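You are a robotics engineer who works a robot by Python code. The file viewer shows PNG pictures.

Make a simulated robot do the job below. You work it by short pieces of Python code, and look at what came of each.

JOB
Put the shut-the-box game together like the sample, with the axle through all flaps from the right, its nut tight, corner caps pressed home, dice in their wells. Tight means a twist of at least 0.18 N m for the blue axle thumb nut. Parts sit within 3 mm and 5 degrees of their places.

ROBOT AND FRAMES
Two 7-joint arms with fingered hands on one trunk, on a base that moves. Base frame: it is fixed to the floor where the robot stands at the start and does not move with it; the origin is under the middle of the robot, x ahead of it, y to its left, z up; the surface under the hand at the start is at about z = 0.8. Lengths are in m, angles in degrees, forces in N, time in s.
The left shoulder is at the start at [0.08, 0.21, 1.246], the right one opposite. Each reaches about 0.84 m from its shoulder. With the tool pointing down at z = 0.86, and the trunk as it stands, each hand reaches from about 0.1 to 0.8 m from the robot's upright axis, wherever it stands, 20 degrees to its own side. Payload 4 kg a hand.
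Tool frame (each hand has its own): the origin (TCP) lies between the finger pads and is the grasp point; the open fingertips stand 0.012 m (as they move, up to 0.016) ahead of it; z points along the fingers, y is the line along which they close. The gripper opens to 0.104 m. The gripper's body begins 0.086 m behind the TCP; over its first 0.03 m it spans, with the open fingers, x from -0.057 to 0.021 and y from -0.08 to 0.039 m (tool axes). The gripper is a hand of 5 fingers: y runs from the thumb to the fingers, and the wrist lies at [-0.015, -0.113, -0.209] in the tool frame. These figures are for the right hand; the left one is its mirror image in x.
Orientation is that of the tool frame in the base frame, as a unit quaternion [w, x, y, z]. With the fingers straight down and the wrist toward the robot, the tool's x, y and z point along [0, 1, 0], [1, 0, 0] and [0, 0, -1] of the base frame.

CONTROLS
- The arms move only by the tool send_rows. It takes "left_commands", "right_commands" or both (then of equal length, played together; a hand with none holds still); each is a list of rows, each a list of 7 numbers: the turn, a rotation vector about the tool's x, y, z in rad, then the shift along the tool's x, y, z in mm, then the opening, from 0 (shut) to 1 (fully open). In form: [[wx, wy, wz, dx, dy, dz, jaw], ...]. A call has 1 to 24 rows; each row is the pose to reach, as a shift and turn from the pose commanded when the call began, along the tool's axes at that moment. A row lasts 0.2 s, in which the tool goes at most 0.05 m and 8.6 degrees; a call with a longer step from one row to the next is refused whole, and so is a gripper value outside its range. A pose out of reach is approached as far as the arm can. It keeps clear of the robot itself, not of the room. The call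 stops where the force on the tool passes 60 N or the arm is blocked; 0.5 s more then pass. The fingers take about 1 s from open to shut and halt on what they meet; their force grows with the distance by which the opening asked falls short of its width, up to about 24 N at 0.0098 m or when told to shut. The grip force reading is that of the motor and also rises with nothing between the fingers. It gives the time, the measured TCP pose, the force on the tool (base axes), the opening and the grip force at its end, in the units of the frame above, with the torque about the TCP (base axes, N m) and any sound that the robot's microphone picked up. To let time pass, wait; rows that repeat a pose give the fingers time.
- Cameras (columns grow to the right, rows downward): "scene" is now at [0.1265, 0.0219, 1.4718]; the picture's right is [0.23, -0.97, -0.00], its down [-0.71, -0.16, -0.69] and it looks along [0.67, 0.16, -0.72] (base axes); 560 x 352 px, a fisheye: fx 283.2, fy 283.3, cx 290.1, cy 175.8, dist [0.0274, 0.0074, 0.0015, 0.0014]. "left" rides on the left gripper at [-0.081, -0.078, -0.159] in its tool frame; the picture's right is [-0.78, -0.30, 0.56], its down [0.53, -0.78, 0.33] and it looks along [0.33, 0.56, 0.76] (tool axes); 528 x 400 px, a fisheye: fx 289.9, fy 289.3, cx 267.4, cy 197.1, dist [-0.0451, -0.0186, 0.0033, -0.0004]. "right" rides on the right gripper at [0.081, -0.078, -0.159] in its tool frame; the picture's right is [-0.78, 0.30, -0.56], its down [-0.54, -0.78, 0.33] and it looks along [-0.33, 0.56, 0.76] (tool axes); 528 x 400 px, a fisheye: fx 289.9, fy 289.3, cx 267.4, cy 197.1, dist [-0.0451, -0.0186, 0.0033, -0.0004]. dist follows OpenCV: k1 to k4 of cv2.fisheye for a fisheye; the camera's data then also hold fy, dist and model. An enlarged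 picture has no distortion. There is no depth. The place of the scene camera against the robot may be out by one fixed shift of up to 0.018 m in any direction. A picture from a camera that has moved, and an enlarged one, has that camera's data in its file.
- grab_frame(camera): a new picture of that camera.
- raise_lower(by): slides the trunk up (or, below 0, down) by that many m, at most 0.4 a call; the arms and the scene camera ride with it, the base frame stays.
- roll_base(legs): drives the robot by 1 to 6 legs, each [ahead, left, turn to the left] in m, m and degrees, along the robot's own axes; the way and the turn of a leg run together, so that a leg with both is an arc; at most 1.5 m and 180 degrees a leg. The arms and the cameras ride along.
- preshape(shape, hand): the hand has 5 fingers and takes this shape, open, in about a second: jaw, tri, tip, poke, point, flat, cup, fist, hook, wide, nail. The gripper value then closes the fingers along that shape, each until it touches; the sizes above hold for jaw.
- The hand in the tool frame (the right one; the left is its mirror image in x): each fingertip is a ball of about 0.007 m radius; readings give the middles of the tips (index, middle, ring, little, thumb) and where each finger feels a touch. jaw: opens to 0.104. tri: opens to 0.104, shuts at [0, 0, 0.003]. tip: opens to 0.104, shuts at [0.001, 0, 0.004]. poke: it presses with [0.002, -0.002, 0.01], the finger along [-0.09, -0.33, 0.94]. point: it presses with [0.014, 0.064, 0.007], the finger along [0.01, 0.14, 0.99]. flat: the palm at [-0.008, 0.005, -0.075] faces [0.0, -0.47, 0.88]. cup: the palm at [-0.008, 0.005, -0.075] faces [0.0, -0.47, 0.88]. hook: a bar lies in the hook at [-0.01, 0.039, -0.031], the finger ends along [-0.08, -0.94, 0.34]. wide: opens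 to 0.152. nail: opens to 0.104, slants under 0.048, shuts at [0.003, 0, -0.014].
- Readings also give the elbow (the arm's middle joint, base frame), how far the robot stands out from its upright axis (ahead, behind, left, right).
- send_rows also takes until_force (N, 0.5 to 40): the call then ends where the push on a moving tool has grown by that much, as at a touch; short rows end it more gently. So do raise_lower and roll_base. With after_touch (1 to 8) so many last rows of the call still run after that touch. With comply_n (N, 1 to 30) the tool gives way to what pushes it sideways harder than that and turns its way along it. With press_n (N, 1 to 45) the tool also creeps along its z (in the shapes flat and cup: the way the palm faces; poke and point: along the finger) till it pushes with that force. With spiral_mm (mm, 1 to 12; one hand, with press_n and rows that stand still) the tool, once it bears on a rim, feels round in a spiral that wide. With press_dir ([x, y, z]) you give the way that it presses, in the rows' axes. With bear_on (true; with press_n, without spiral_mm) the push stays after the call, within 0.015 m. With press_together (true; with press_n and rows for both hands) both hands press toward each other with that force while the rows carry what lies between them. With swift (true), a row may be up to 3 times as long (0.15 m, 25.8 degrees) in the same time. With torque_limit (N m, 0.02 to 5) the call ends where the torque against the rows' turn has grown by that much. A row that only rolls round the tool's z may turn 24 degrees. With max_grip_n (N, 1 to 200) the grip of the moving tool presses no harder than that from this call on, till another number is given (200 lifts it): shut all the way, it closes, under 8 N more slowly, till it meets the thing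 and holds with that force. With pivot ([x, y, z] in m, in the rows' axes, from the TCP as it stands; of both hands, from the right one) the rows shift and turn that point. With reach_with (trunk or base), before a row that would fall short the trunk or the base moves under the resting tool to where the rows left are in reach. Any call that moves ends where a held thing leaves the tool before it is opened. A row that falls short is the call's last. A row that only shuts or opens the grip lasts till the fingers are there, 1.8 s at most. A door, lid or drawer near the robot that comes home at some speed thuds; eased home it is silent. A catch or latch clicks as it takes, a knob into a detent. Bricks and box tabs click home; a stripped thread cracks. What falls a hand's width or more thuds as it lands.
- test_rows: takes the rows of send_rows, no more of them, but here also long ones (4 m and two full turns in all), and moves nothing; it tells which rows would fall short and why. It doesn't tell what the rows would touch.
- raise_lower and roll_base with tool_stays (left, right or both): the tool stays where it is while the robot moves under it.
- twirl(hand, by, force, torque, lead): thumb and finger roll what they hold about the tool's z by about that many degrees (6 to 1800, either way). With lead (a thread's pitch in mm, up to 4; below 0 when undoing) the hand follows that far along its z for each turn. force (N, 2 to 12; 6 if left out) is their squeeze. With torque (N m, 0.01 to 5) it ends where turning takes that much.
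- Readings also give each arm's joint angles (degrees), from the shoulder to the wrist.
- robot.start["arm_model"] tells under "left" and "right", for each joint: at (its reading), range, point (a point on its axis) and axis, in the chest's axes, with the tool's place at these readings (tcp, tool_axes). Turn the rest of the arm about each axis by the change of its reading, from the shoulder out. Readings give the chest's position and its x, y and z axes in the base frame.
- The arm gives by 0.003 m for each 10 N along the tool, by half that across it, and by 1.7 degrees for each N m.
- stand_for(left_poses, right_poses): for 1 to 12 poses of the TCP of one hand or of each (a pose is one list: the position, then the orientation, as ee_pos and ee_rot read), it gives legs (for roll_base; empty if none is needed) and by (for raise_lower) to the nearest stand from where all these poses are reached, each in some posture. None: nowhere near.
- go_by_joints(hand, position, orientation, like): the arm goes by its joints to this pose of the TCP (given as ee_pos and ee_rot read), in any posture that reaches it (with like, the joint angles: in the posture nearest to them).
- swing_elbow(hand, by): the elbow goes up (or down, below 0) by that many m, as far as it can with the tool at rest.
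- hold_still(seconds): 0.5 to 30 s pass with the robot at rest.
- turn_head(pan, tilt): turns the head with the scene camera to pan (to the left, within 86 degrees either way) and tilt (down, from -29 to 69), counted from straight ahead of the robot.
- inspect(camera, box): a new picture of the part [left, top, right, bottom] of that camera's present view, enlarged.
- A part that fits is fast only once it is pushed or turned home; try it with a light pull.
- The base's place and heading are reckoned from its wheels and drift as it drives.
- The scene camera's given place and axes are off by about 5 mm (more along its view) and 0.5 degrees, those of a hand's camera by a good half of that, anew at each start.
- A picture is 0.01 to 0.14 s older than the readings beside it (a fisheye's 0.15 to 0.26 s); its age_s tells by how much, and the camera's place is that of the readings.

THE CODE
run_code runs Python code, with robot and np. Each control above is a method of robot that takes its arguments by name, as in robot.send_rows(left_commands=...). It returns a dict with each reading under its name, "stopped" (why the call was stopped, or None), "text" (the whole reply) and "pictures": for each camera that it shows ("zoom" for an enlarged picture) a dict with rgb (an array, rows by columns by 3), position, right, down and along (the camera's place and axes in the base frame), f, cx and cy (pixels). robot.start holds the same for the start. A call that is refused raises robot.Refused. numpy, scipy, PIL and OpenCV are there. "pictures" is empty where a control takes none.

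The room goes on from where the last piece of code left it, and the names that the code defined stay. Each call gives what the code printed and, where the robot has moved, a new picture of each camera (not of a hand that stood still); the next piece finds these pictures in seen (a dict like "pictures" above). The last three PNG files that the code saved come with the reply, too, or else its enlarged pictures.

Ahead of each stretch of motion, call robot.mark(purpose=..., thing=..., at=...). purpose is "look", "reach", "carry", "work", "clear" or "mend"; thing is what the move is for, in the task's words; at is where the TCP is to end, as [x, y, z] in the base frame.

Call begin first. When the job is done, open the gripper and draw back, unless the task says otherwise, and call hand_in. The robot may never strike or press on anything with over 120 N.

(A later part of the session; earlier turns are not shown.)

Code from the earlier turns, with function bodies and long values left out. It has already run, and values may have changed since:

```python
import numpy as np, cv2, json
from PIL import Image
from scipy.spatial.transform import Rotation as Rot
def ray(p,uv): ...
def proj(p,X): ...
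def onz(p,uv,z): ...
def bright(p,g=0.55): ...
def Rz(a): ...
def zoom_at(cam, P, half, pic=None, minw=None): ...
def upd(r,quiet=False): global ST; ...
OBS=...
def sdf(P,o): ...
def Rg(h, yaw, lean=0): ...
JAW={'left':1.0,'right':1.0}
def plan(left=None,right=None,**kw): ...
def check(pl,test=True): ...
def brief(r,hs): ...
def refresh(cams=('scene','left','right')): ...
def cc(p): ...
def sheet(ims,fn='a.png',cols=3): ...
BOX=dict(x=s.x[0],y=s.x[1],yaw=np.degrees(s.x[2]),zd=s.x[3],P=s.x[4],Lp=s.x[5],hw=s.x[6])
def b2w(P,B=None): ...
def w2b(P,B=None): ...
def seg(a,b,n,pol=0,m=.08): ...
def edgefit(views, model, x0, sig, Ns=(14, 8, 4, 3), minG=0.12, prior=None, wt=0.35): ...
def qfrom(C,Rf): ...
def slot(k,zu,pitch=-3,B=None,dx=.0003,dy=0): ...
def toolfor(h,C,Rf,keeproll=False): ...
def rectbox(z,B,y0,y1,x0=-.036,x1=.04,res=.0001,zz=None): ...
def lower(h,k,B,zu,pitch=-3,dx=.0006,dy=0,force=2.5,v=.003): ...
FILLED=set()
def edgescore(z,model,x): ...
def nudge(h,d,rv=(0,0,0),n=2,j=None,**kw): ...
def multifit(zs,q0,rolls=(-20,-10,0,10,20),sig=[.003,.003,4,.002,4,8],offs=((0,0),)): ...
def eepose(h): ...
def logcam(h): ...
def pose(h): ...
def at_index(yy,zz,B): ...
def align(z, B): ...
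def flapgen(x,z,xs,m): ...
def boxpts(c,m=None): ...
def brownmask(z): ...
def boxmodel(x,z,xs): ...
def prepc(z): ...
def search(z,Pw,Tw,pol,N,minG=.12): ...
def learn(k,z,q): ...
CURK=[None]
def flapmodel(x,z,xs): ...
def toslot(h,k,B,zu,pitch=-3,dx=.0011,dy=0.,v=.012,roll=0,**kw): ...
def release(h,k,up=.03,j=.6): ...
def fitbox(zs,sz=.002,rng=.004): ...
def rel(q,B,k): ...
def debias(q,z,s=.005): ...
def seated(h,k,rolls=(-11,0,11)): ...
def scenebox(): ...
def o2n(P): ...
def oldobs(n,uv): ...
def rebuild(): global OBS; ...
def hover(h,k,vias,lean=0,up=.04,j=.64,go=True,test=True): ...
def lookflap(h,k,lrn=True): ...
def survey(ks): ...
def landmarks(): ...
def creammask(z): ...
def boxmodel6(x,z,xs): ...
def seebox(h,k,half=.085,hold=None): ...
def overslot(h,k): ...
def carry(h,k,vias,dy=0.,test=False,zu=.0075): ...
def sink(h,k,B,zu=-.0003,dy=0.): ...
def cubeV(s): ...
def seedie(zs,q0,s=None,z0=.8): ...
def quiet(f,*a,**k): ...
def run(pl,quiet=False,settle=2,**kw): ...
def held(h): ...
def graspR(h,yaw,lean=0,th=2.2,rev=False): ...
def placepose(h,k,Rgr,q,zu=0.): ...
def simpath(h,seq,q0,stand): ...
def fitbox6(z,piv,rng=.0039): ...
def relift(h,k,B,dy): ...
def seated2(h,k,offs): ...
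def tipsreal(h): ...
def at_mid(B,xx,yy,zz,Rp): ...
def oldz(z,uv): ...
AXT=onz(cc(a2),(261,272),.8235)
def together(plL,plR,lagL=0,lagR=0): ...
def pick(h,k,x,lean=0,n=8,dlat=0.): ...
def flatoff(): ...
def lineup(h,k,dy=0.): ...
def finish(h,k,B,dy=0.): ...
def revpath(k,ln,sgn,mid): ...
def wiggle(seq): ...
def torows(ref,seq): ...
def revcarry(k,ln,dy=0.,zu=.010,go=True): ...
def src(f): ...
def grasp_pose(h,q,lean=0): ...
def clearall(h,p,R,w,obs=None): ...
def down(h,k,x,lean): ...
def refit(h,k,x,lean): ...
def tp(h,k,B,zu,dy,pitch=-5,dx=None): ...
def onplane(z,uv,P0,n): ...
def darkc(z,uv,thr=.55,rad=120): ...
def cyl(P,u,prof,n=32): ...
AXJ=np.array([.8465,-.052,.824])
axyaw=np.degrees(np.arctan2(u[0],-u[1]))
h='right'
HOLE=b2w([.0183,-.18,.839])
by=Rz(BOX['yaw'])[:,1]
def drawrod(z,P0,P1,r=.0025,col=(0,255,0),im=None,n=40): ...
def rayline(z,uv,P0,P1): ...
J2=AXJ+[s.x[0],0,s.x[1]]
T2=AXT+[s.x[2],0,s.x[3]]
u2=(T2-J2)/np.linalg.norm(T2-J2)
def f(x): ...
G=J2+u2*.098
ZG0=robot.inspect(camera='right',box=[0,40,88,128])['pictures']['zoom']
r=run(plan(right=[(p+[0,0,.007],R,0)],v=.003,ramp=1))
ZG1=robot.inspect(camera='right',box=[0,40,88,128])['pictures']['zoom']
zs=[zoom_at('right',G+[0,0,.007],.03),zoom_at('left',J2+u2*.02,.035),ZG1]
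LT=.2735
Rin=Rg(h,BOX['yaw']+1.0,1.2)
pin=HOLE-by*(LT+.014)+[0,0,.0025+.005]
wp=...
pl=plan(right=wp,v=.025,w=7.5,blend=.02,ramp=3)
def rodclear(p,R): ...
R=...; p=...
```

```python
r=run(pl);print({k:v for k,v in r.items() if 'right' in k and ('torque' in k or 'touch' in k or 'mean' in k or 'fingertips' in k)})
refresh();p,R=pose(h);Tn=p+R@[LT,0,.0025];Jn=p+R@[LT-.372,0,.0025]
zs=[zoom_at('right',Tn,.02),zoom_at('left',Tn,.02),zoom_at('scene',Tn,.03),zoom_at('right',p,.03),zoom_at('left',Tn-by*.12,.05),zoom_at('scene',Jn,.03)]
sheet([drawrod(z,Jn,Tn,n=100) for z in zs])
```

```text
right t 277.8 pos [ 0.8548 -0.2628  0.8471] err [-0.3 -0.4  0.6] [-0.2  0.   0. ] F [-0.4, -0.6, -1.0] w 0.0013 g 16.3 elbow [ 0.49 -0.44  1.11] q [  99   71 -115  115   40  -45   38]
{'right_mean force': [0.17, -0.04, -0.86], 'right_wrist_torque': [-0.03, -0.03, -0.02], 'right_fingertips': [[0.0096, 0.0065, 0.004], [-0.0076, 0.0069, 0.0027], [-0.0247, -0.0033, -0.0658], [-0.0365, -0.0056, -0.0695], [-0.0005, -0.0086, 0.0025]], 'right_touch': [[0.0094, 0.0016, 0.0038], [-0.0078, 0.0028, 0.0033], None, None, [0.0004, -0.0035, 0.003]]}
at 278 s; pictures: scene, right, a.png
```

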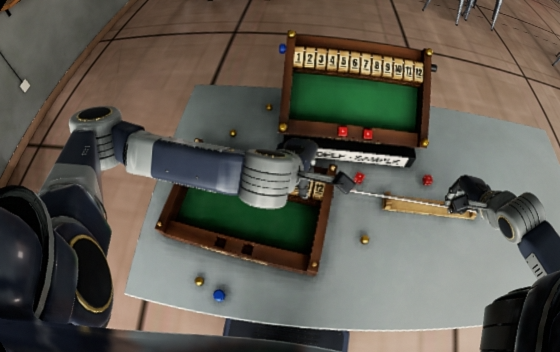

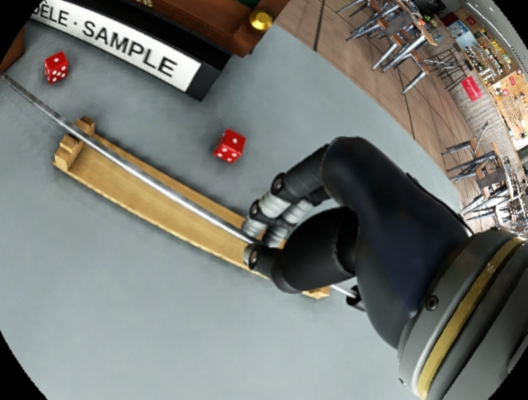

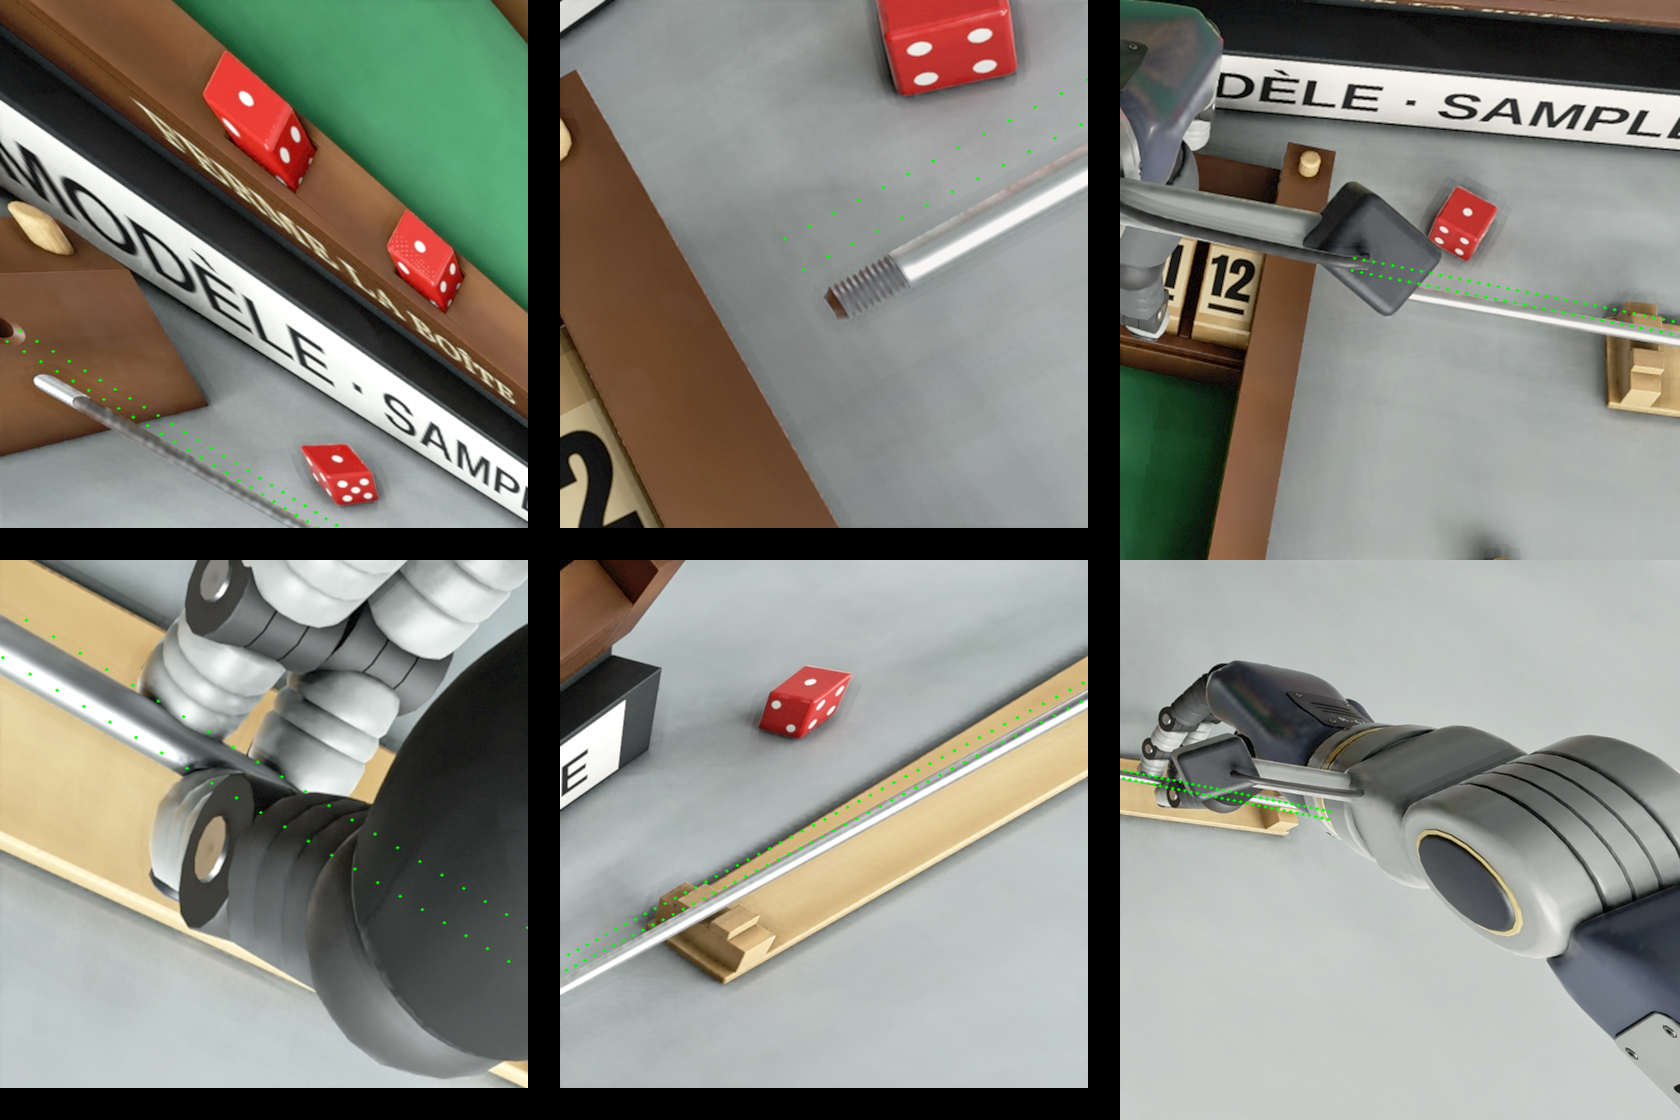

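```python
def zedge():
    z=robot.inspect(camera='right',box=[0,36,88,124])['pictures']['zoom'];z['cam']='right';return z
zr=zedge();zl=zs[1]
CURK[0]=None;FILLED|={11};survey([11]);Bl,imb=seebox('left',12)
def big(im,box,s=3):
    return np.asarray(Image.fromarray(im).crop(box).resize(((box[2]-box[0])*s,(box[3]-box[1])*s),Image.LANCZOS))
def mark(im,z,P,col=(0,255,0)):
    for p_ in np.atleast_2d(P):
        uv=proj(cc(z),p_);cv2.circle(im,tuple(np.round(uv*16).astype(int)),14,col,-1,cv2.LINE_AA,4)
    return im
def holering(B=None,r=.005,x=.018,z=.8395,y=-.18):
    t=np.linspace(0,2*np.pi,17)[:-1];return b2w(np.c_[x+r*np.cos(t),0*t+y,z+r*np.sin(t)],B)
im=bright(zr,.5).copy();mark(im,zr,holering());mark(im,zr,b2w([[.062,-.18,.8523],[.062,-.18,.8023],[.049,-.17,.8523]]),(255,0,0))
Image.fromarray(np.hstack([big(im,(0,200,280,480),3),big(bright(zl,.6),(180,180,460,460),3)])).save('a.png');Image.fromarray(imb).save('b.png')
```

```text
seat 11 [ 1.09 -0.04  0.3 ] -0.09 n 51 | free [0.6 0.2 1.9] [-0.5  3. ] 63
left box [0.8298 0.2041 0.7458 0.834 ] [-0.02 -0.04] n 172
at 278 s; pictures: a.png, b.png
```

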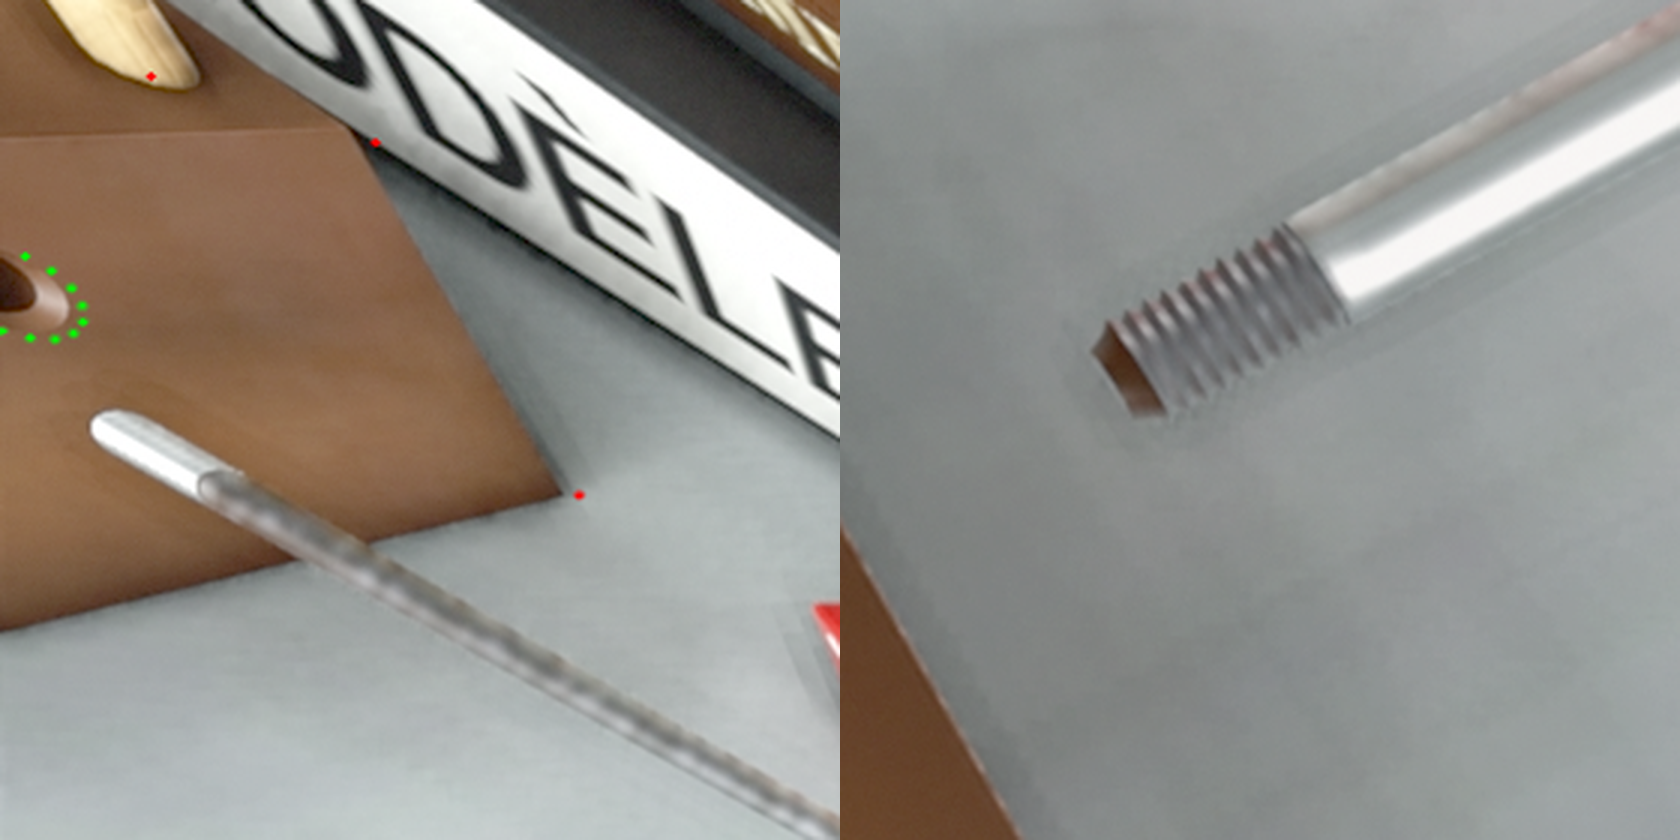

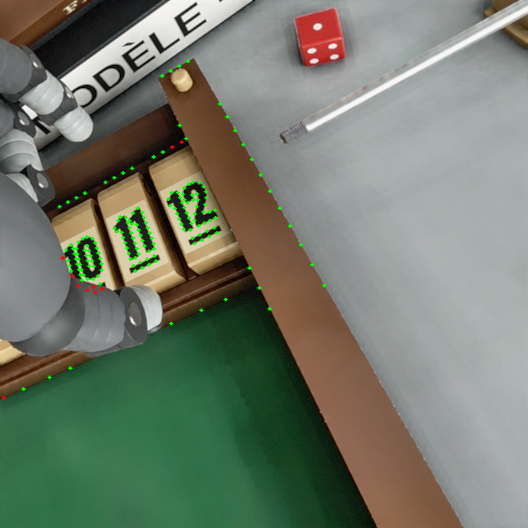

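```python
def rayb(z,uv,B):
    o,d=ray(cc(z),uv);return w2b(o,B)-[0,0,B['zd']-.835],Rz(B['yaw']).T@d
def trib(rays):
    A=np.zeros((3,3));b=np.zeros(3)
    for o,d in rays:M=np.eye(3)-np.outer(d,d);A+=M;b+=M@o
    X=np.linalg.solve(A,b);return X,[round(np.linalg.norm(np.cross(X-o,d))*1000,1) for o,d in rays]
print(BOX['zd'])
Tb,res=trib([rayb(zl,(270.7,307.7),Bl),rayb(zr,(41.3,346.3),BOX)]);print('tip box',Tb,res)
p,R=pose(h);print('grip box',w2b(p+R@[0,-.0006,.0033]),'ee',w2b(eepose(h)[0]))
# tip in tool by fixed length
o,d=ray(cc(zr),(109/3,200+433/3));o=R.T@(o-p);d=R.T@d
o0,d0=ray(cc(ZG0),(36,298));
print('ray now',[np.round((o+d*(L_-o[0])/d[0])*1000,1) for L_ in(.27,.2735,.277)])
# rod line from the left camera, further along
print('left cam line: offset from planned axis at', [ (round(w2b(onz(cc(z),uv,zz_),Bl)[1],3),np.round((w2b(onz(cc(z),uv,zz_),Bl)[0]-.018)*1000,1)) for z,uv,zz_ in((zs[4],(5,424),.8395),(zs[4],(523,143),.8395))])
print('sensitivity dx per mm z',ray(cc(zs[4]),(260,280))[1])
```

```text
0.835
tip box [ 0.0107 -0.1952  0.8359] [np.float64(0.5), np.float64(0.5)]
grip box [ 0.0174 -0.4678  0.8438] ee [ 0.0178 -0.467   0.8463]
ray now [array([270. ,  -4.6,  13. ]), array([273.5,  -3.2,  16.2]), array([277. ,  -1.8,  19.3])]
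left cam line: offset from planned axis at [(np.float64(-0.249), np.float64(-6.5)), (np.float64(-0.428), np.float64(-0.5))]
sensitivity dx per mm z [ 0.3855 -0.5857 -0.713 ]
at 278 s; pictures: none, as the robot has not moved
```

```python
HB=np.array([.018,-.18,.8395])
def align(Tb,Gb,gap,extra=0.):
    p,R=pose(h);Gw=b2w(Gb);d0=Rz(BOX['yaw'])@(Tb-Gb);L_=np.linalg.norm(d0);d0/=L_;d1=Rz(BOX['yaw'])@np.array([0,np.cos(np.radians(extra)),np.sin(np.radians(extra))])
    ax=np.cross(d0,d1);dR=Rot.from_rotvec(ax/np.linalg.norm(ax)*np.arcsin(np.linalg.norm(ax))).as_matrix()
    G1=b2w(HB-[0,gap+L_,0]);return G1+dR@(p-Gw),dR@R
Gb=np.array([.0172,-.4676,.8434])
p1,R1=align(Tb,Gb,.0045,.2)
r=run(plan(right=[(p1,R1,0)],v=.008,w=1.2,ramp=1),settle=1,max_grip_n=10)
def st(r):print({k[6:]:v for k,v in r.items() if 'right' in k and ('touch' in k or 'mean' in k or 'width' in k)},np.array(r['right_fingertips'])[[0,1,4]].tolist())
st(r)
def tipviews():
    global zr,zl,Bl
    refresh();zr=zedge();zl=zoom_at('left',b2w(HB-[0,.008,0]),.02);Bl,imb=seebox('left',12)
    im=bright(zr,.5).copy();mark(im,zr,holering());mark(im,zr,b2w([[.062,-.18,.8523],[.062,-.18,.8023],[.049,-.17,.8523]]),(255,0,0))
    im2=drawrod(zl,b2w(HB+[0,0,Bl['zd']-.835],Bl),b2w(HB+[0,-.05,Bl['zd']-.835],Bl),n=26)
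    Image.fromarray(np.hstack([big(im,(0,200,280,480),3),big(im2,(180,140,460,420),3)])).save('a.png')
tipviews()
```

```text
right t 278.8 pos [ 0.8551 -0.2537  0.8437] err [-0.3 -1.3  0.5] [0.1 0.  0.1] F [-0.5, 0.4, -1.5] w 0.0021 g 10.1 elbow [ 0.49 -0.44  1.1 ] q [  99   69 -115  115   39  -46   40]
{'gripper_width': 0.0021, 'touch': [[0.009, 0.0025, 0.0038], [-0.0096, 0.0012, 0.0017], None, None, [-0.0001, -0.0036, 0.0027]]} [[0.0096, 0.0065, 0.004], [-0.0089, 0.0058, 0.0033], [0.0013, -0.0086, 0.0027]]
left box [0.8299 0.2042 0.7496 0.834 ] [-0.01 -0.03] n 172
at 279 s; pictures: scene, right, a.png
```

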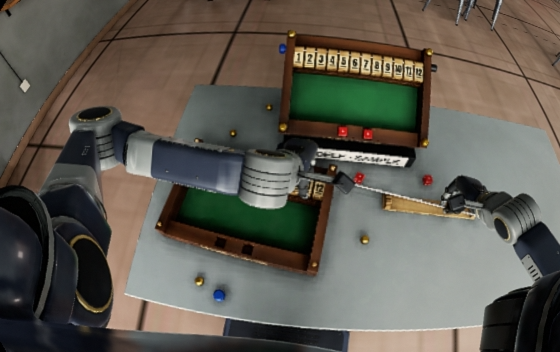

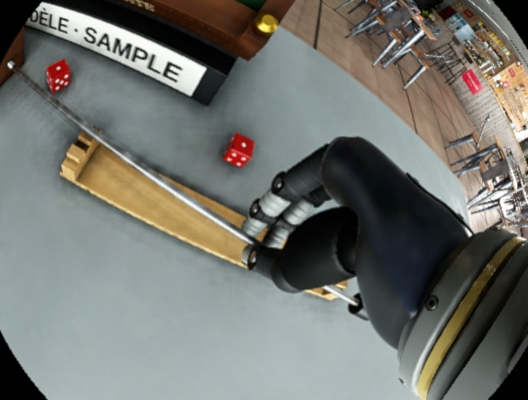

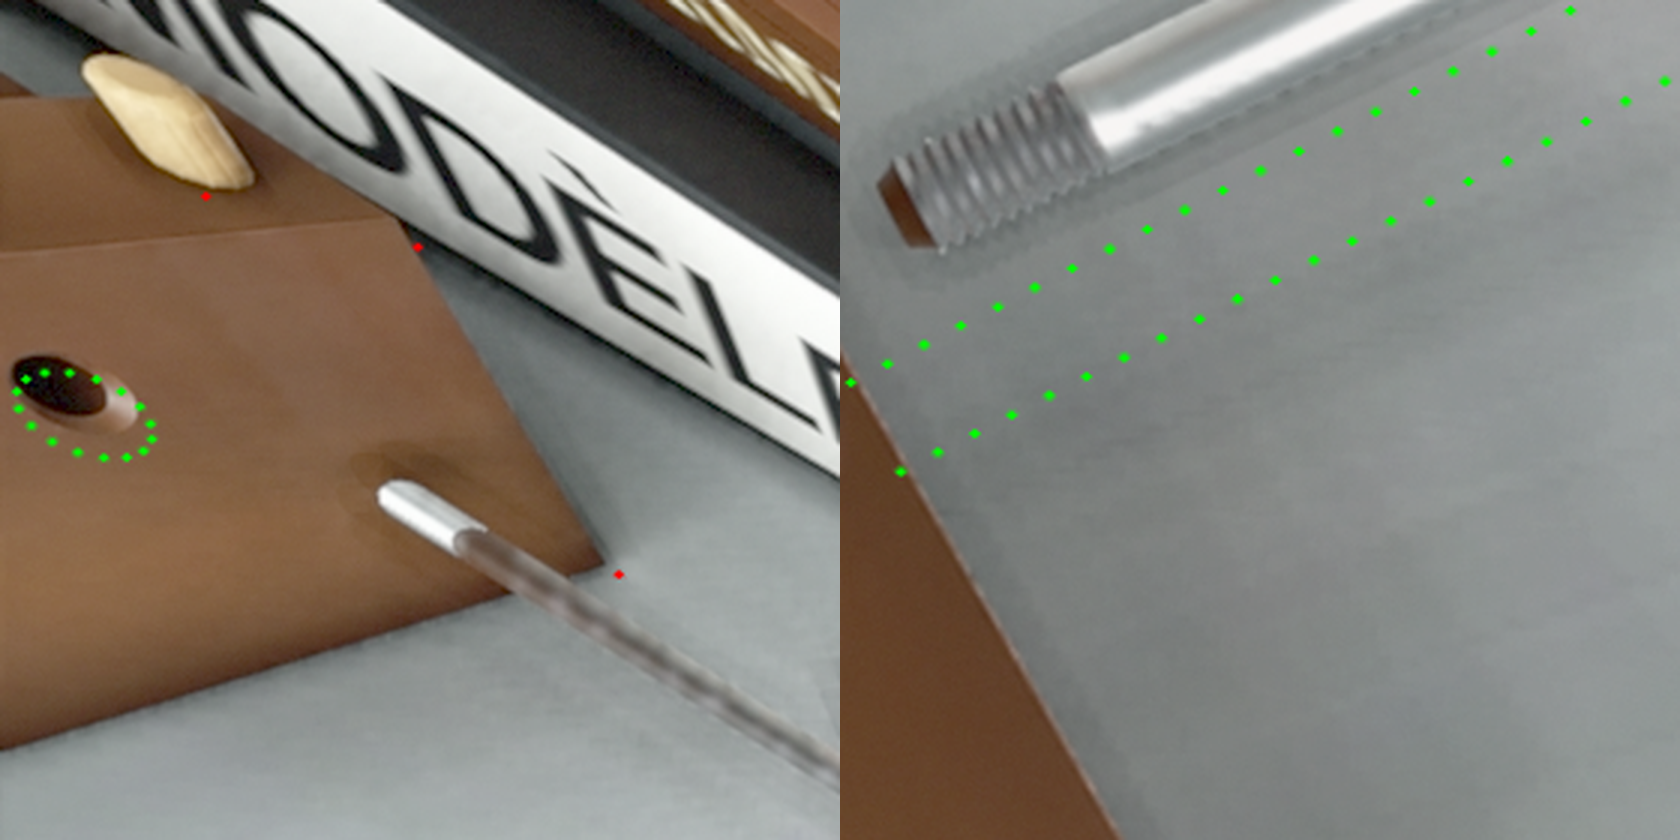

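```python
def tipat(r3,l3):
    return trib([rayb(zl,(180+(l3[0]-840)/3,140+l3[1]/3),Bl),rayb(zr,(r3[0]/3,200+r3[1]/3),BOX)])
Tb,res=tipat((411,522),(892,215));print(Tb,res,np.round((Tb-HB)*1000,1))
p,R=pose(h);print('grip box',w2b(p+R@[0,-.001,.003]),'ee',w2b(eepose(h)[0]),'tip in tool',R.T@(b2w(Tb)-p))
z1=zoom_at('right',p+R@[.01,0,.003],.02);z2=zoom_at('right',p+R@[-.1,0,0],.03);z3=zoom_at('left',p+R@[.12,0,.01],.06)
Gw=p+R@[0,-.001,.003];Tw=b2w(Tb);Jw=Gw+(Gw-Tw)*.098/.2735
sheet([drawrod(z,Jw,Tw,n=100) for z in(z1,z2,z3)])
```

```text
[ 0.0367 -0.1865  0.8249] [np.float64(0.0), np.float64(0.0)] [ 18.7  -6.5 -14.6]
grip box [ 0.0174 -0.4586  0.8407] ee [ 0.0179 -0.4579  0.8422] tip in tool [0.2711 0.0169 0.0323]
at 279 s; pictures: a.png
```

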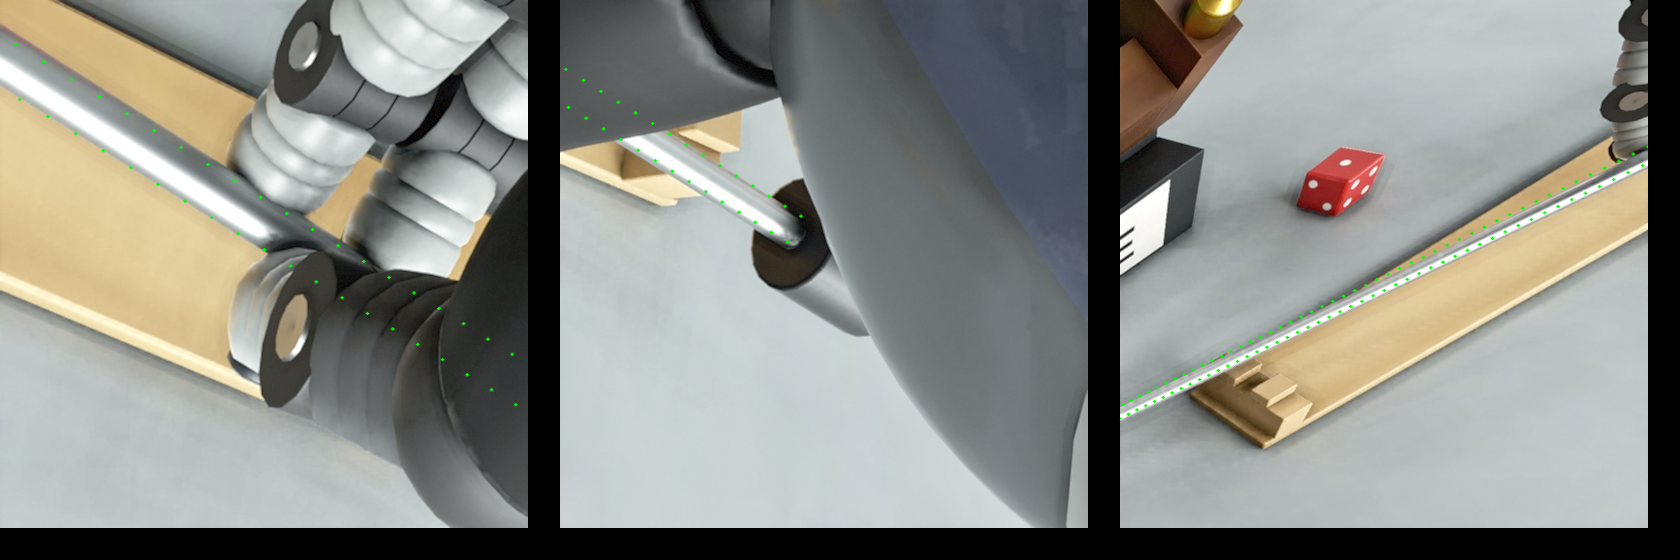

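```python
Gb=np.array([.0174,-.4583,.8403])
p1,R1=align(Tb,Gb,.004,.15)
r=run(plan(right=[(p1,R1,0)],v=.008,w=2.0,ramp=1),settle=1);st(r);tipviews()
```

```text
right t 279.9 pos [ 0.8561 -0.2522  0.8417] err [ 0.3  0.2 -1.1] [-0.3  0.  -0. ] F [-1.3, -0.1, -1.4] w 0.0014 g 9.9 elbow [ 0.49 -0.44  1.12] q [  99   73 -116  112   49  -38   32]
{'gripper_width': 0.0014, 'touch': [[0.0087, 0.0025, 0.0053], [-0.0082, 0.0003, 0.0027], None, None, [-0.0001, -0.0039, 0.0034]]} [[0.0096, 0.0065, 0.004], [-0.0075, 0.0055, 0.0027], [0.0013, -0.0086, 0.0027]]
left box [0.8298 0.2042 0.733  0.8341] [-0.01 -0.04] n 173
at 280 s; pictures: scene, right, a.png
```

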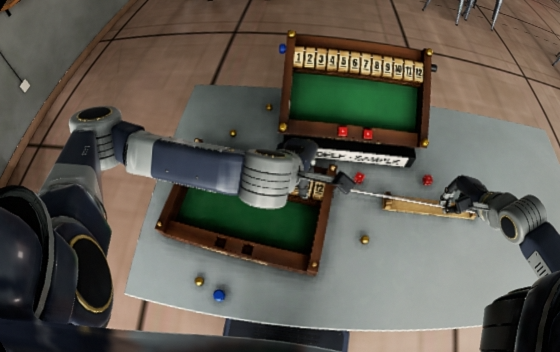

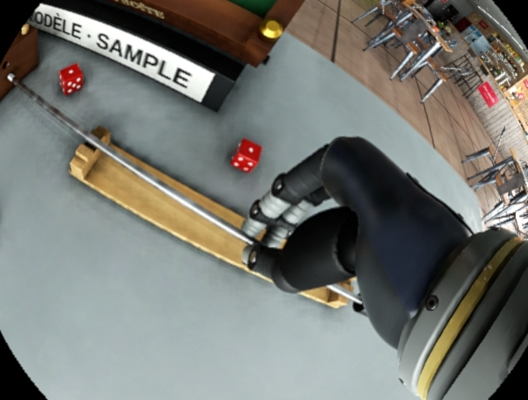

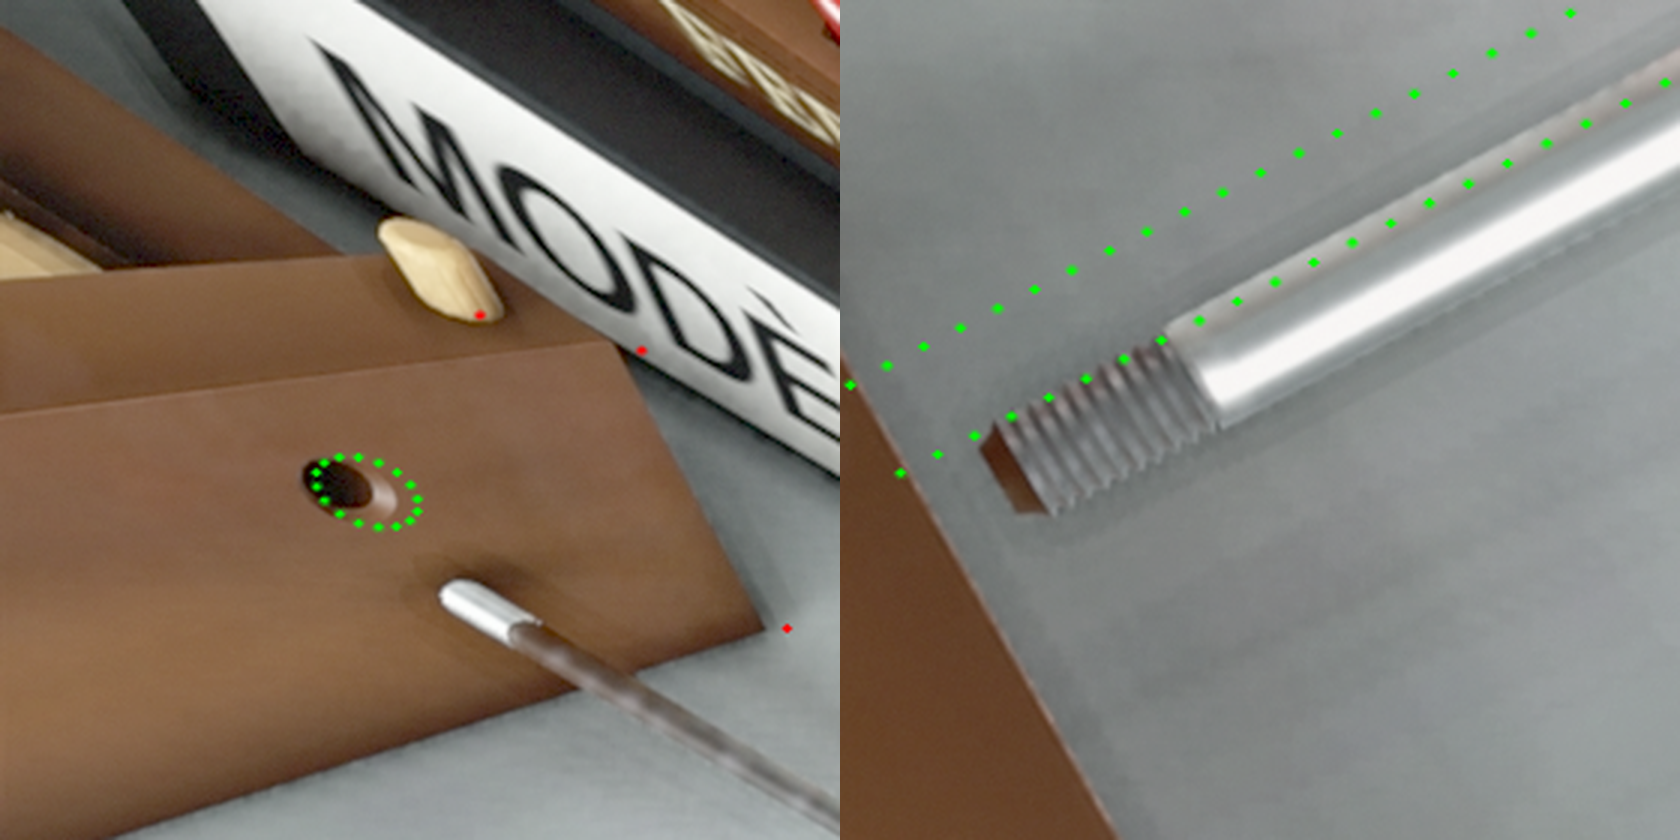

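```python
Tb,res=tipat((470,602),(998,480));print(Tb,res,np.round((Tb-HB)*1000,1))
p,R=pose(h);print('grip box',w2b(p+R@[0,-.0012,.0037]),'ee',w2b(eepose(h)[0]),'tip in tool',R.T@(b2w(Tb)-p))
z1=zoom_at('right',p+R@[.01,0,.003],.02);z2=zoom_at('right',p+R@[-.1,0,0],.03);z3=zoom_at('left',b2w(HB-[0,.135,.01]),.03)
Gw=p+R@[0,-.0012,.0037];Tw=b2w(Tb);Jw=Gw+(Gw-Tw)*.098/.2735
sheet([drawrod(z,Jw,Tw,n=100) for z in(z1,z2,z3)]);print(r['right_wrist_torque'],r['right_ft_force'])
```

```text
[ 0.0184 -0.1843  0.8256] [np.float64(0.8), np.float64(0.8)] [  0.4  -4.3 -13.9]
grip box [ 0.0181 -0.457   0.8381] ee [ 0.0185 -0.457   0.842 ] tip in tool [0.2694 0.0168 0.0442]
[-0.01, 0.01, -0.01] [-1.3, -0.1, -1.4]
at 280 s; pictures: a.png
```

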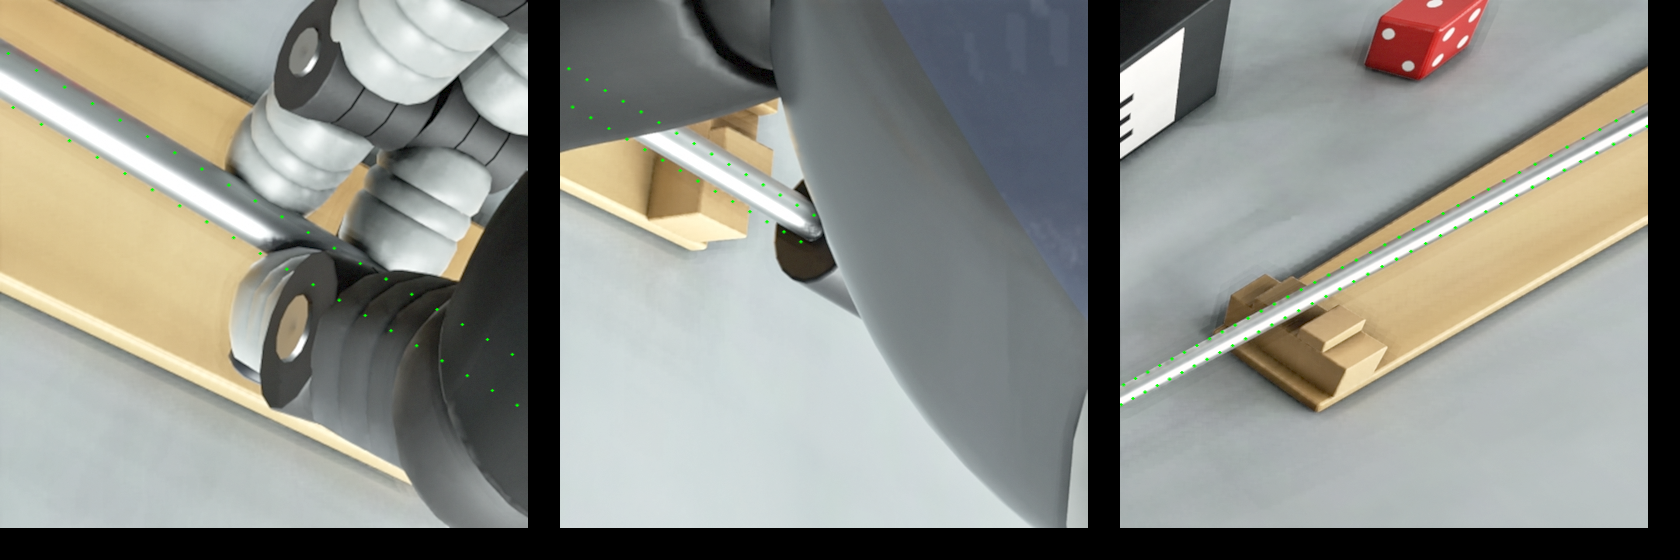

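```python
u=(AXT-AXJ)/np.linalg.norm(AXT-AXJ)
p,R=pose(h);Gw=p+R@[0,-.0012,.0037];G1=AXJ+u*.2165;G1[2]=.8237;dR=Rz(5.0)
p1=G1+dR@(p-Gw);robot.mark(purpose='mend',thing='axle, sagging in the grip: back on its rest',at=list(p1))
r=run(plan(right=[(np.r_[p1[:2],p[2]],dR@R,0),(p1,None,0)],v=.009,w=2.5,blend=.003,ramp=1),settle=1);st(r)
refresh();T3=AXJ-u*.057;J3=AXJ+u*.315;T3[2]=J3[2]=.8237
zs=[zoom_at('right',AXJ+u*.058,.03),zoom_at('right',AXJ+u*.305,.03),zoom_at('right',G1,.02),zoom_at('left',T3+u*.01,.02),zoom_at('left',AXJ+u*.058,.03),zoom_at('scene',J3,.03)]
sheet([drawrod(z,J3,T3,n=100) for z in zs])
```

```text
right t 281.5 pos [ 0.8681 -0.2677  0.8274] err [-1.  -0.1  0. ] [ 0.2 -0.2  0.1] F [0.4, -0.6, -0.7] w 0.0012 g 10.3 elbow [ 0.51 -0.45  1.15] q [  95   77 -119  105   60  -30   21]
{'gripper_width': 0.0012, 'touch': [[0.009, 0.0027, 0.0045], [-0.0087, 0.0023, 0.0028], None, None, [0.0002, -0.0049, 0.0027]]} [[0.008, 0.0074, 0.0048], [-0.0093, 0.0066, 0.003], [-0.0002, -0.0094, 0.0035]]
at 281 s; pictures: scene, right, a.png
```

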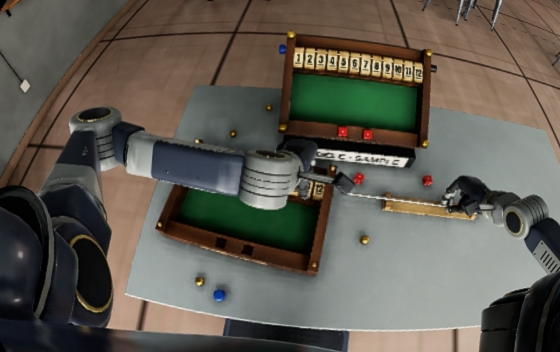

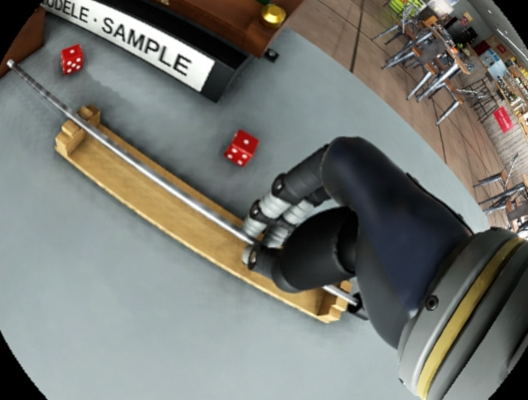

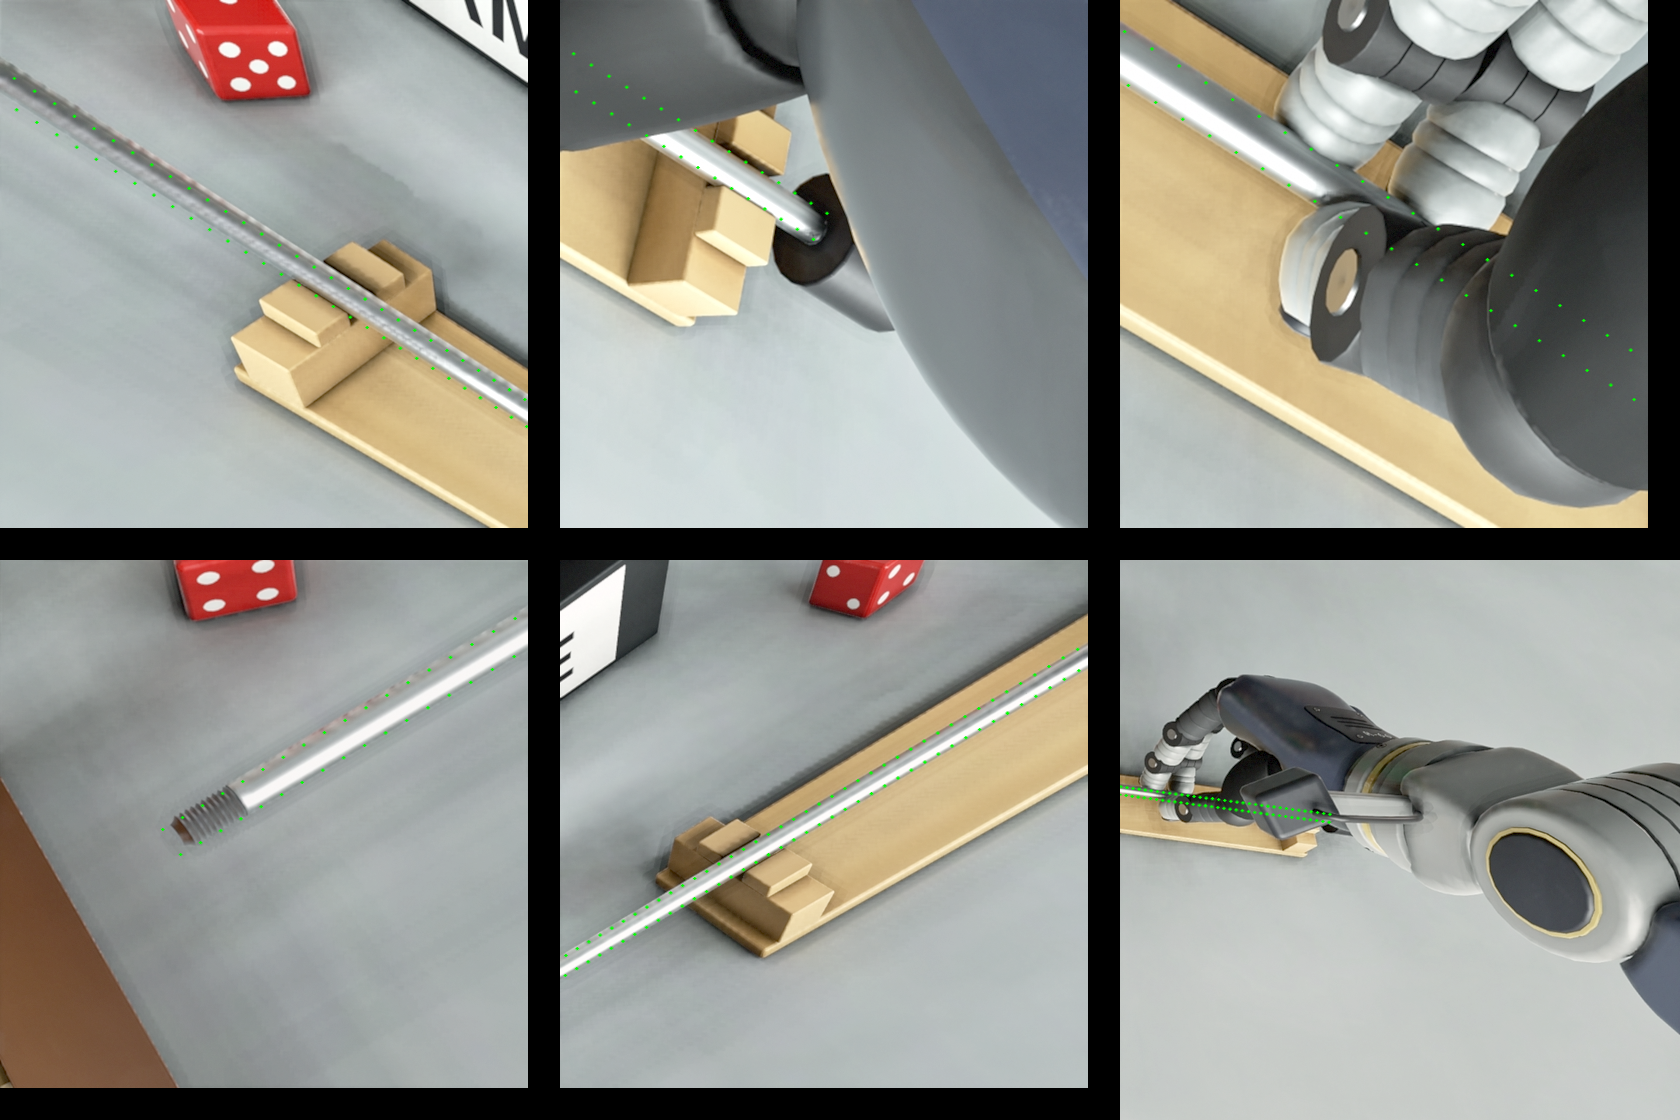

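```python
T3=AXJ-u*.0555;J3=T3+u*.372;T3[2]=J3[2]=.8237
GH=J3+u*.0115;GL=T3+u*.080
RH=Rg('right',axyaw,6);pH=GH-RH@[0,0,.0030]
RL=Rg('left',3.5,0);pL=GL-RL@[0,0,.0031]
print(pH,pL,clearall('right',pH,RH,.04),clearall('left',pL,RL,.03))
robot.mark(purpose='reach',thing='axle, by its head and near its tip',at=list(pH))
p,R=pose('right');plR=plan(right=[(p+[0,0,.022],None,.3),(pH+[0,.02,.032],RH,.4),(pH+[0,0,.028],RH,.5)],v=.03,blend=.012,ramp=1.5)
plR['right']=[(p,R,.22)]+plR['right']
pl_=pose('left')[0];plL=plan(left=[(pl_+[.005,-.06,.012],RL,.45),(pL+[0,.01,.035],RL,.28),(pL+[0,0,.022],RL,.26)],v=.032,blend=.02,ramp=2)
pl=together(plL,plR);check(pl)
```

```text
[ 0.8788 -0.3787  0.8267] [ 0.8489 -0.0764  0.8268] {'tip': (202, 'sample'), 'index': (37, 'table'), 'thumb': (36, 'table'), 'curl': (59, 'table'), 'palm': (100, 'table'), 'wrist': (109, 'table'), 'cam': (172, 'table'), 'bracket': (199, 'table')} {'tip': (78, 'stand'), 'index': (37, 'table'), 'thumb': (36, 'table'), 'curl': (54, 'wall'), 'palm': (75, 'sample'), 'wrist': (94, 'wall'), 'cam': (164, 'table'), 'bracket': (192, 'table')}
left rows 8 clearance ((19, 'tip', 'peg'), 2)
   every row is in reach
left fingertips at the last pose, as now bent (base frame): [[0.889, -0.073, 0.845], [0.846, -0.066, 0.897], [0.842, -0.051, 0.903], [0.84, -0.04, 0.91], [0.809, -0.078, 0.845]]
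right rows 8 clearance ((36, 'thumb', 'table'), 0)
   every row is in reach
right fingertips at the last pose, as now bent (base frame): [[0.887, -0.368, 0.851], [0.888, -0.386, 0.851], [0.879, -0.41, 0.918], [0.879, -0.422, 0.92], [0.871, -0.378, 0.852]]
at 281 s; pictures: scene
```

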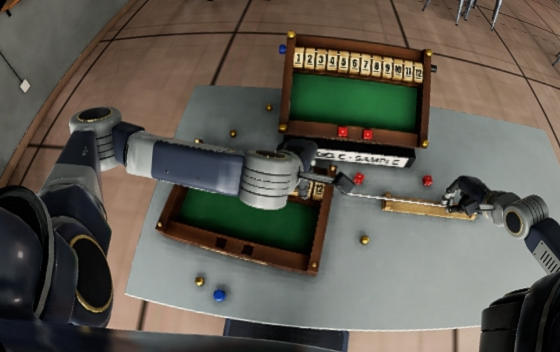

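```python
r=run(pl,settle=0,max_grip_n=14)
r=upd(robot.preshape(shape='tip',hand='right'));JAW['right']=1.0;refresh()
zs=[zoom_at('right',GH,.035),zoom_at('left',GL,.035),zoom_at('left',T3,.03),zoom_at('right',AXJ+u*.15,.06)]
sheet([drawrod(z,J3,T3,n=100) for z in zs],cols=2)
for hh in('left','right'):print(pose(hh)[0],eepose(hh)[0])
```

```text
left t 283.5 pos [ 0.851  -0.0742  0.8487] err [ 2.1  2.1 -0.1] [ 0.2 -0.   0.1] F [-1.0, 1.0, 1.2] w 0.0259 g 0.0 elbow [0.76 0.24 1.08] q [-16  65 -91  79  29 -88  97]
right t 283.5 pos [ 0.8808 -0.3792  0.855 ] err [ 2.  -0.5  0.3] [ 0.3 -0.   0.4] F [0.2, -0.6, -0.7] w 0.0481 g 0.1 elbow [ 0.49 -0.45  1.17] q [  99   82 -112   92   96  -32  -12]
[ 0.8505 -0.0754  0.8478] [ 0.8515 -0.0742  0.8469]
[ 0.8809 -0.3792  0.8548] [ 0.8805 -0.3786  0.8552]
at 284 s; pictures: scene, right, left, a.png
```

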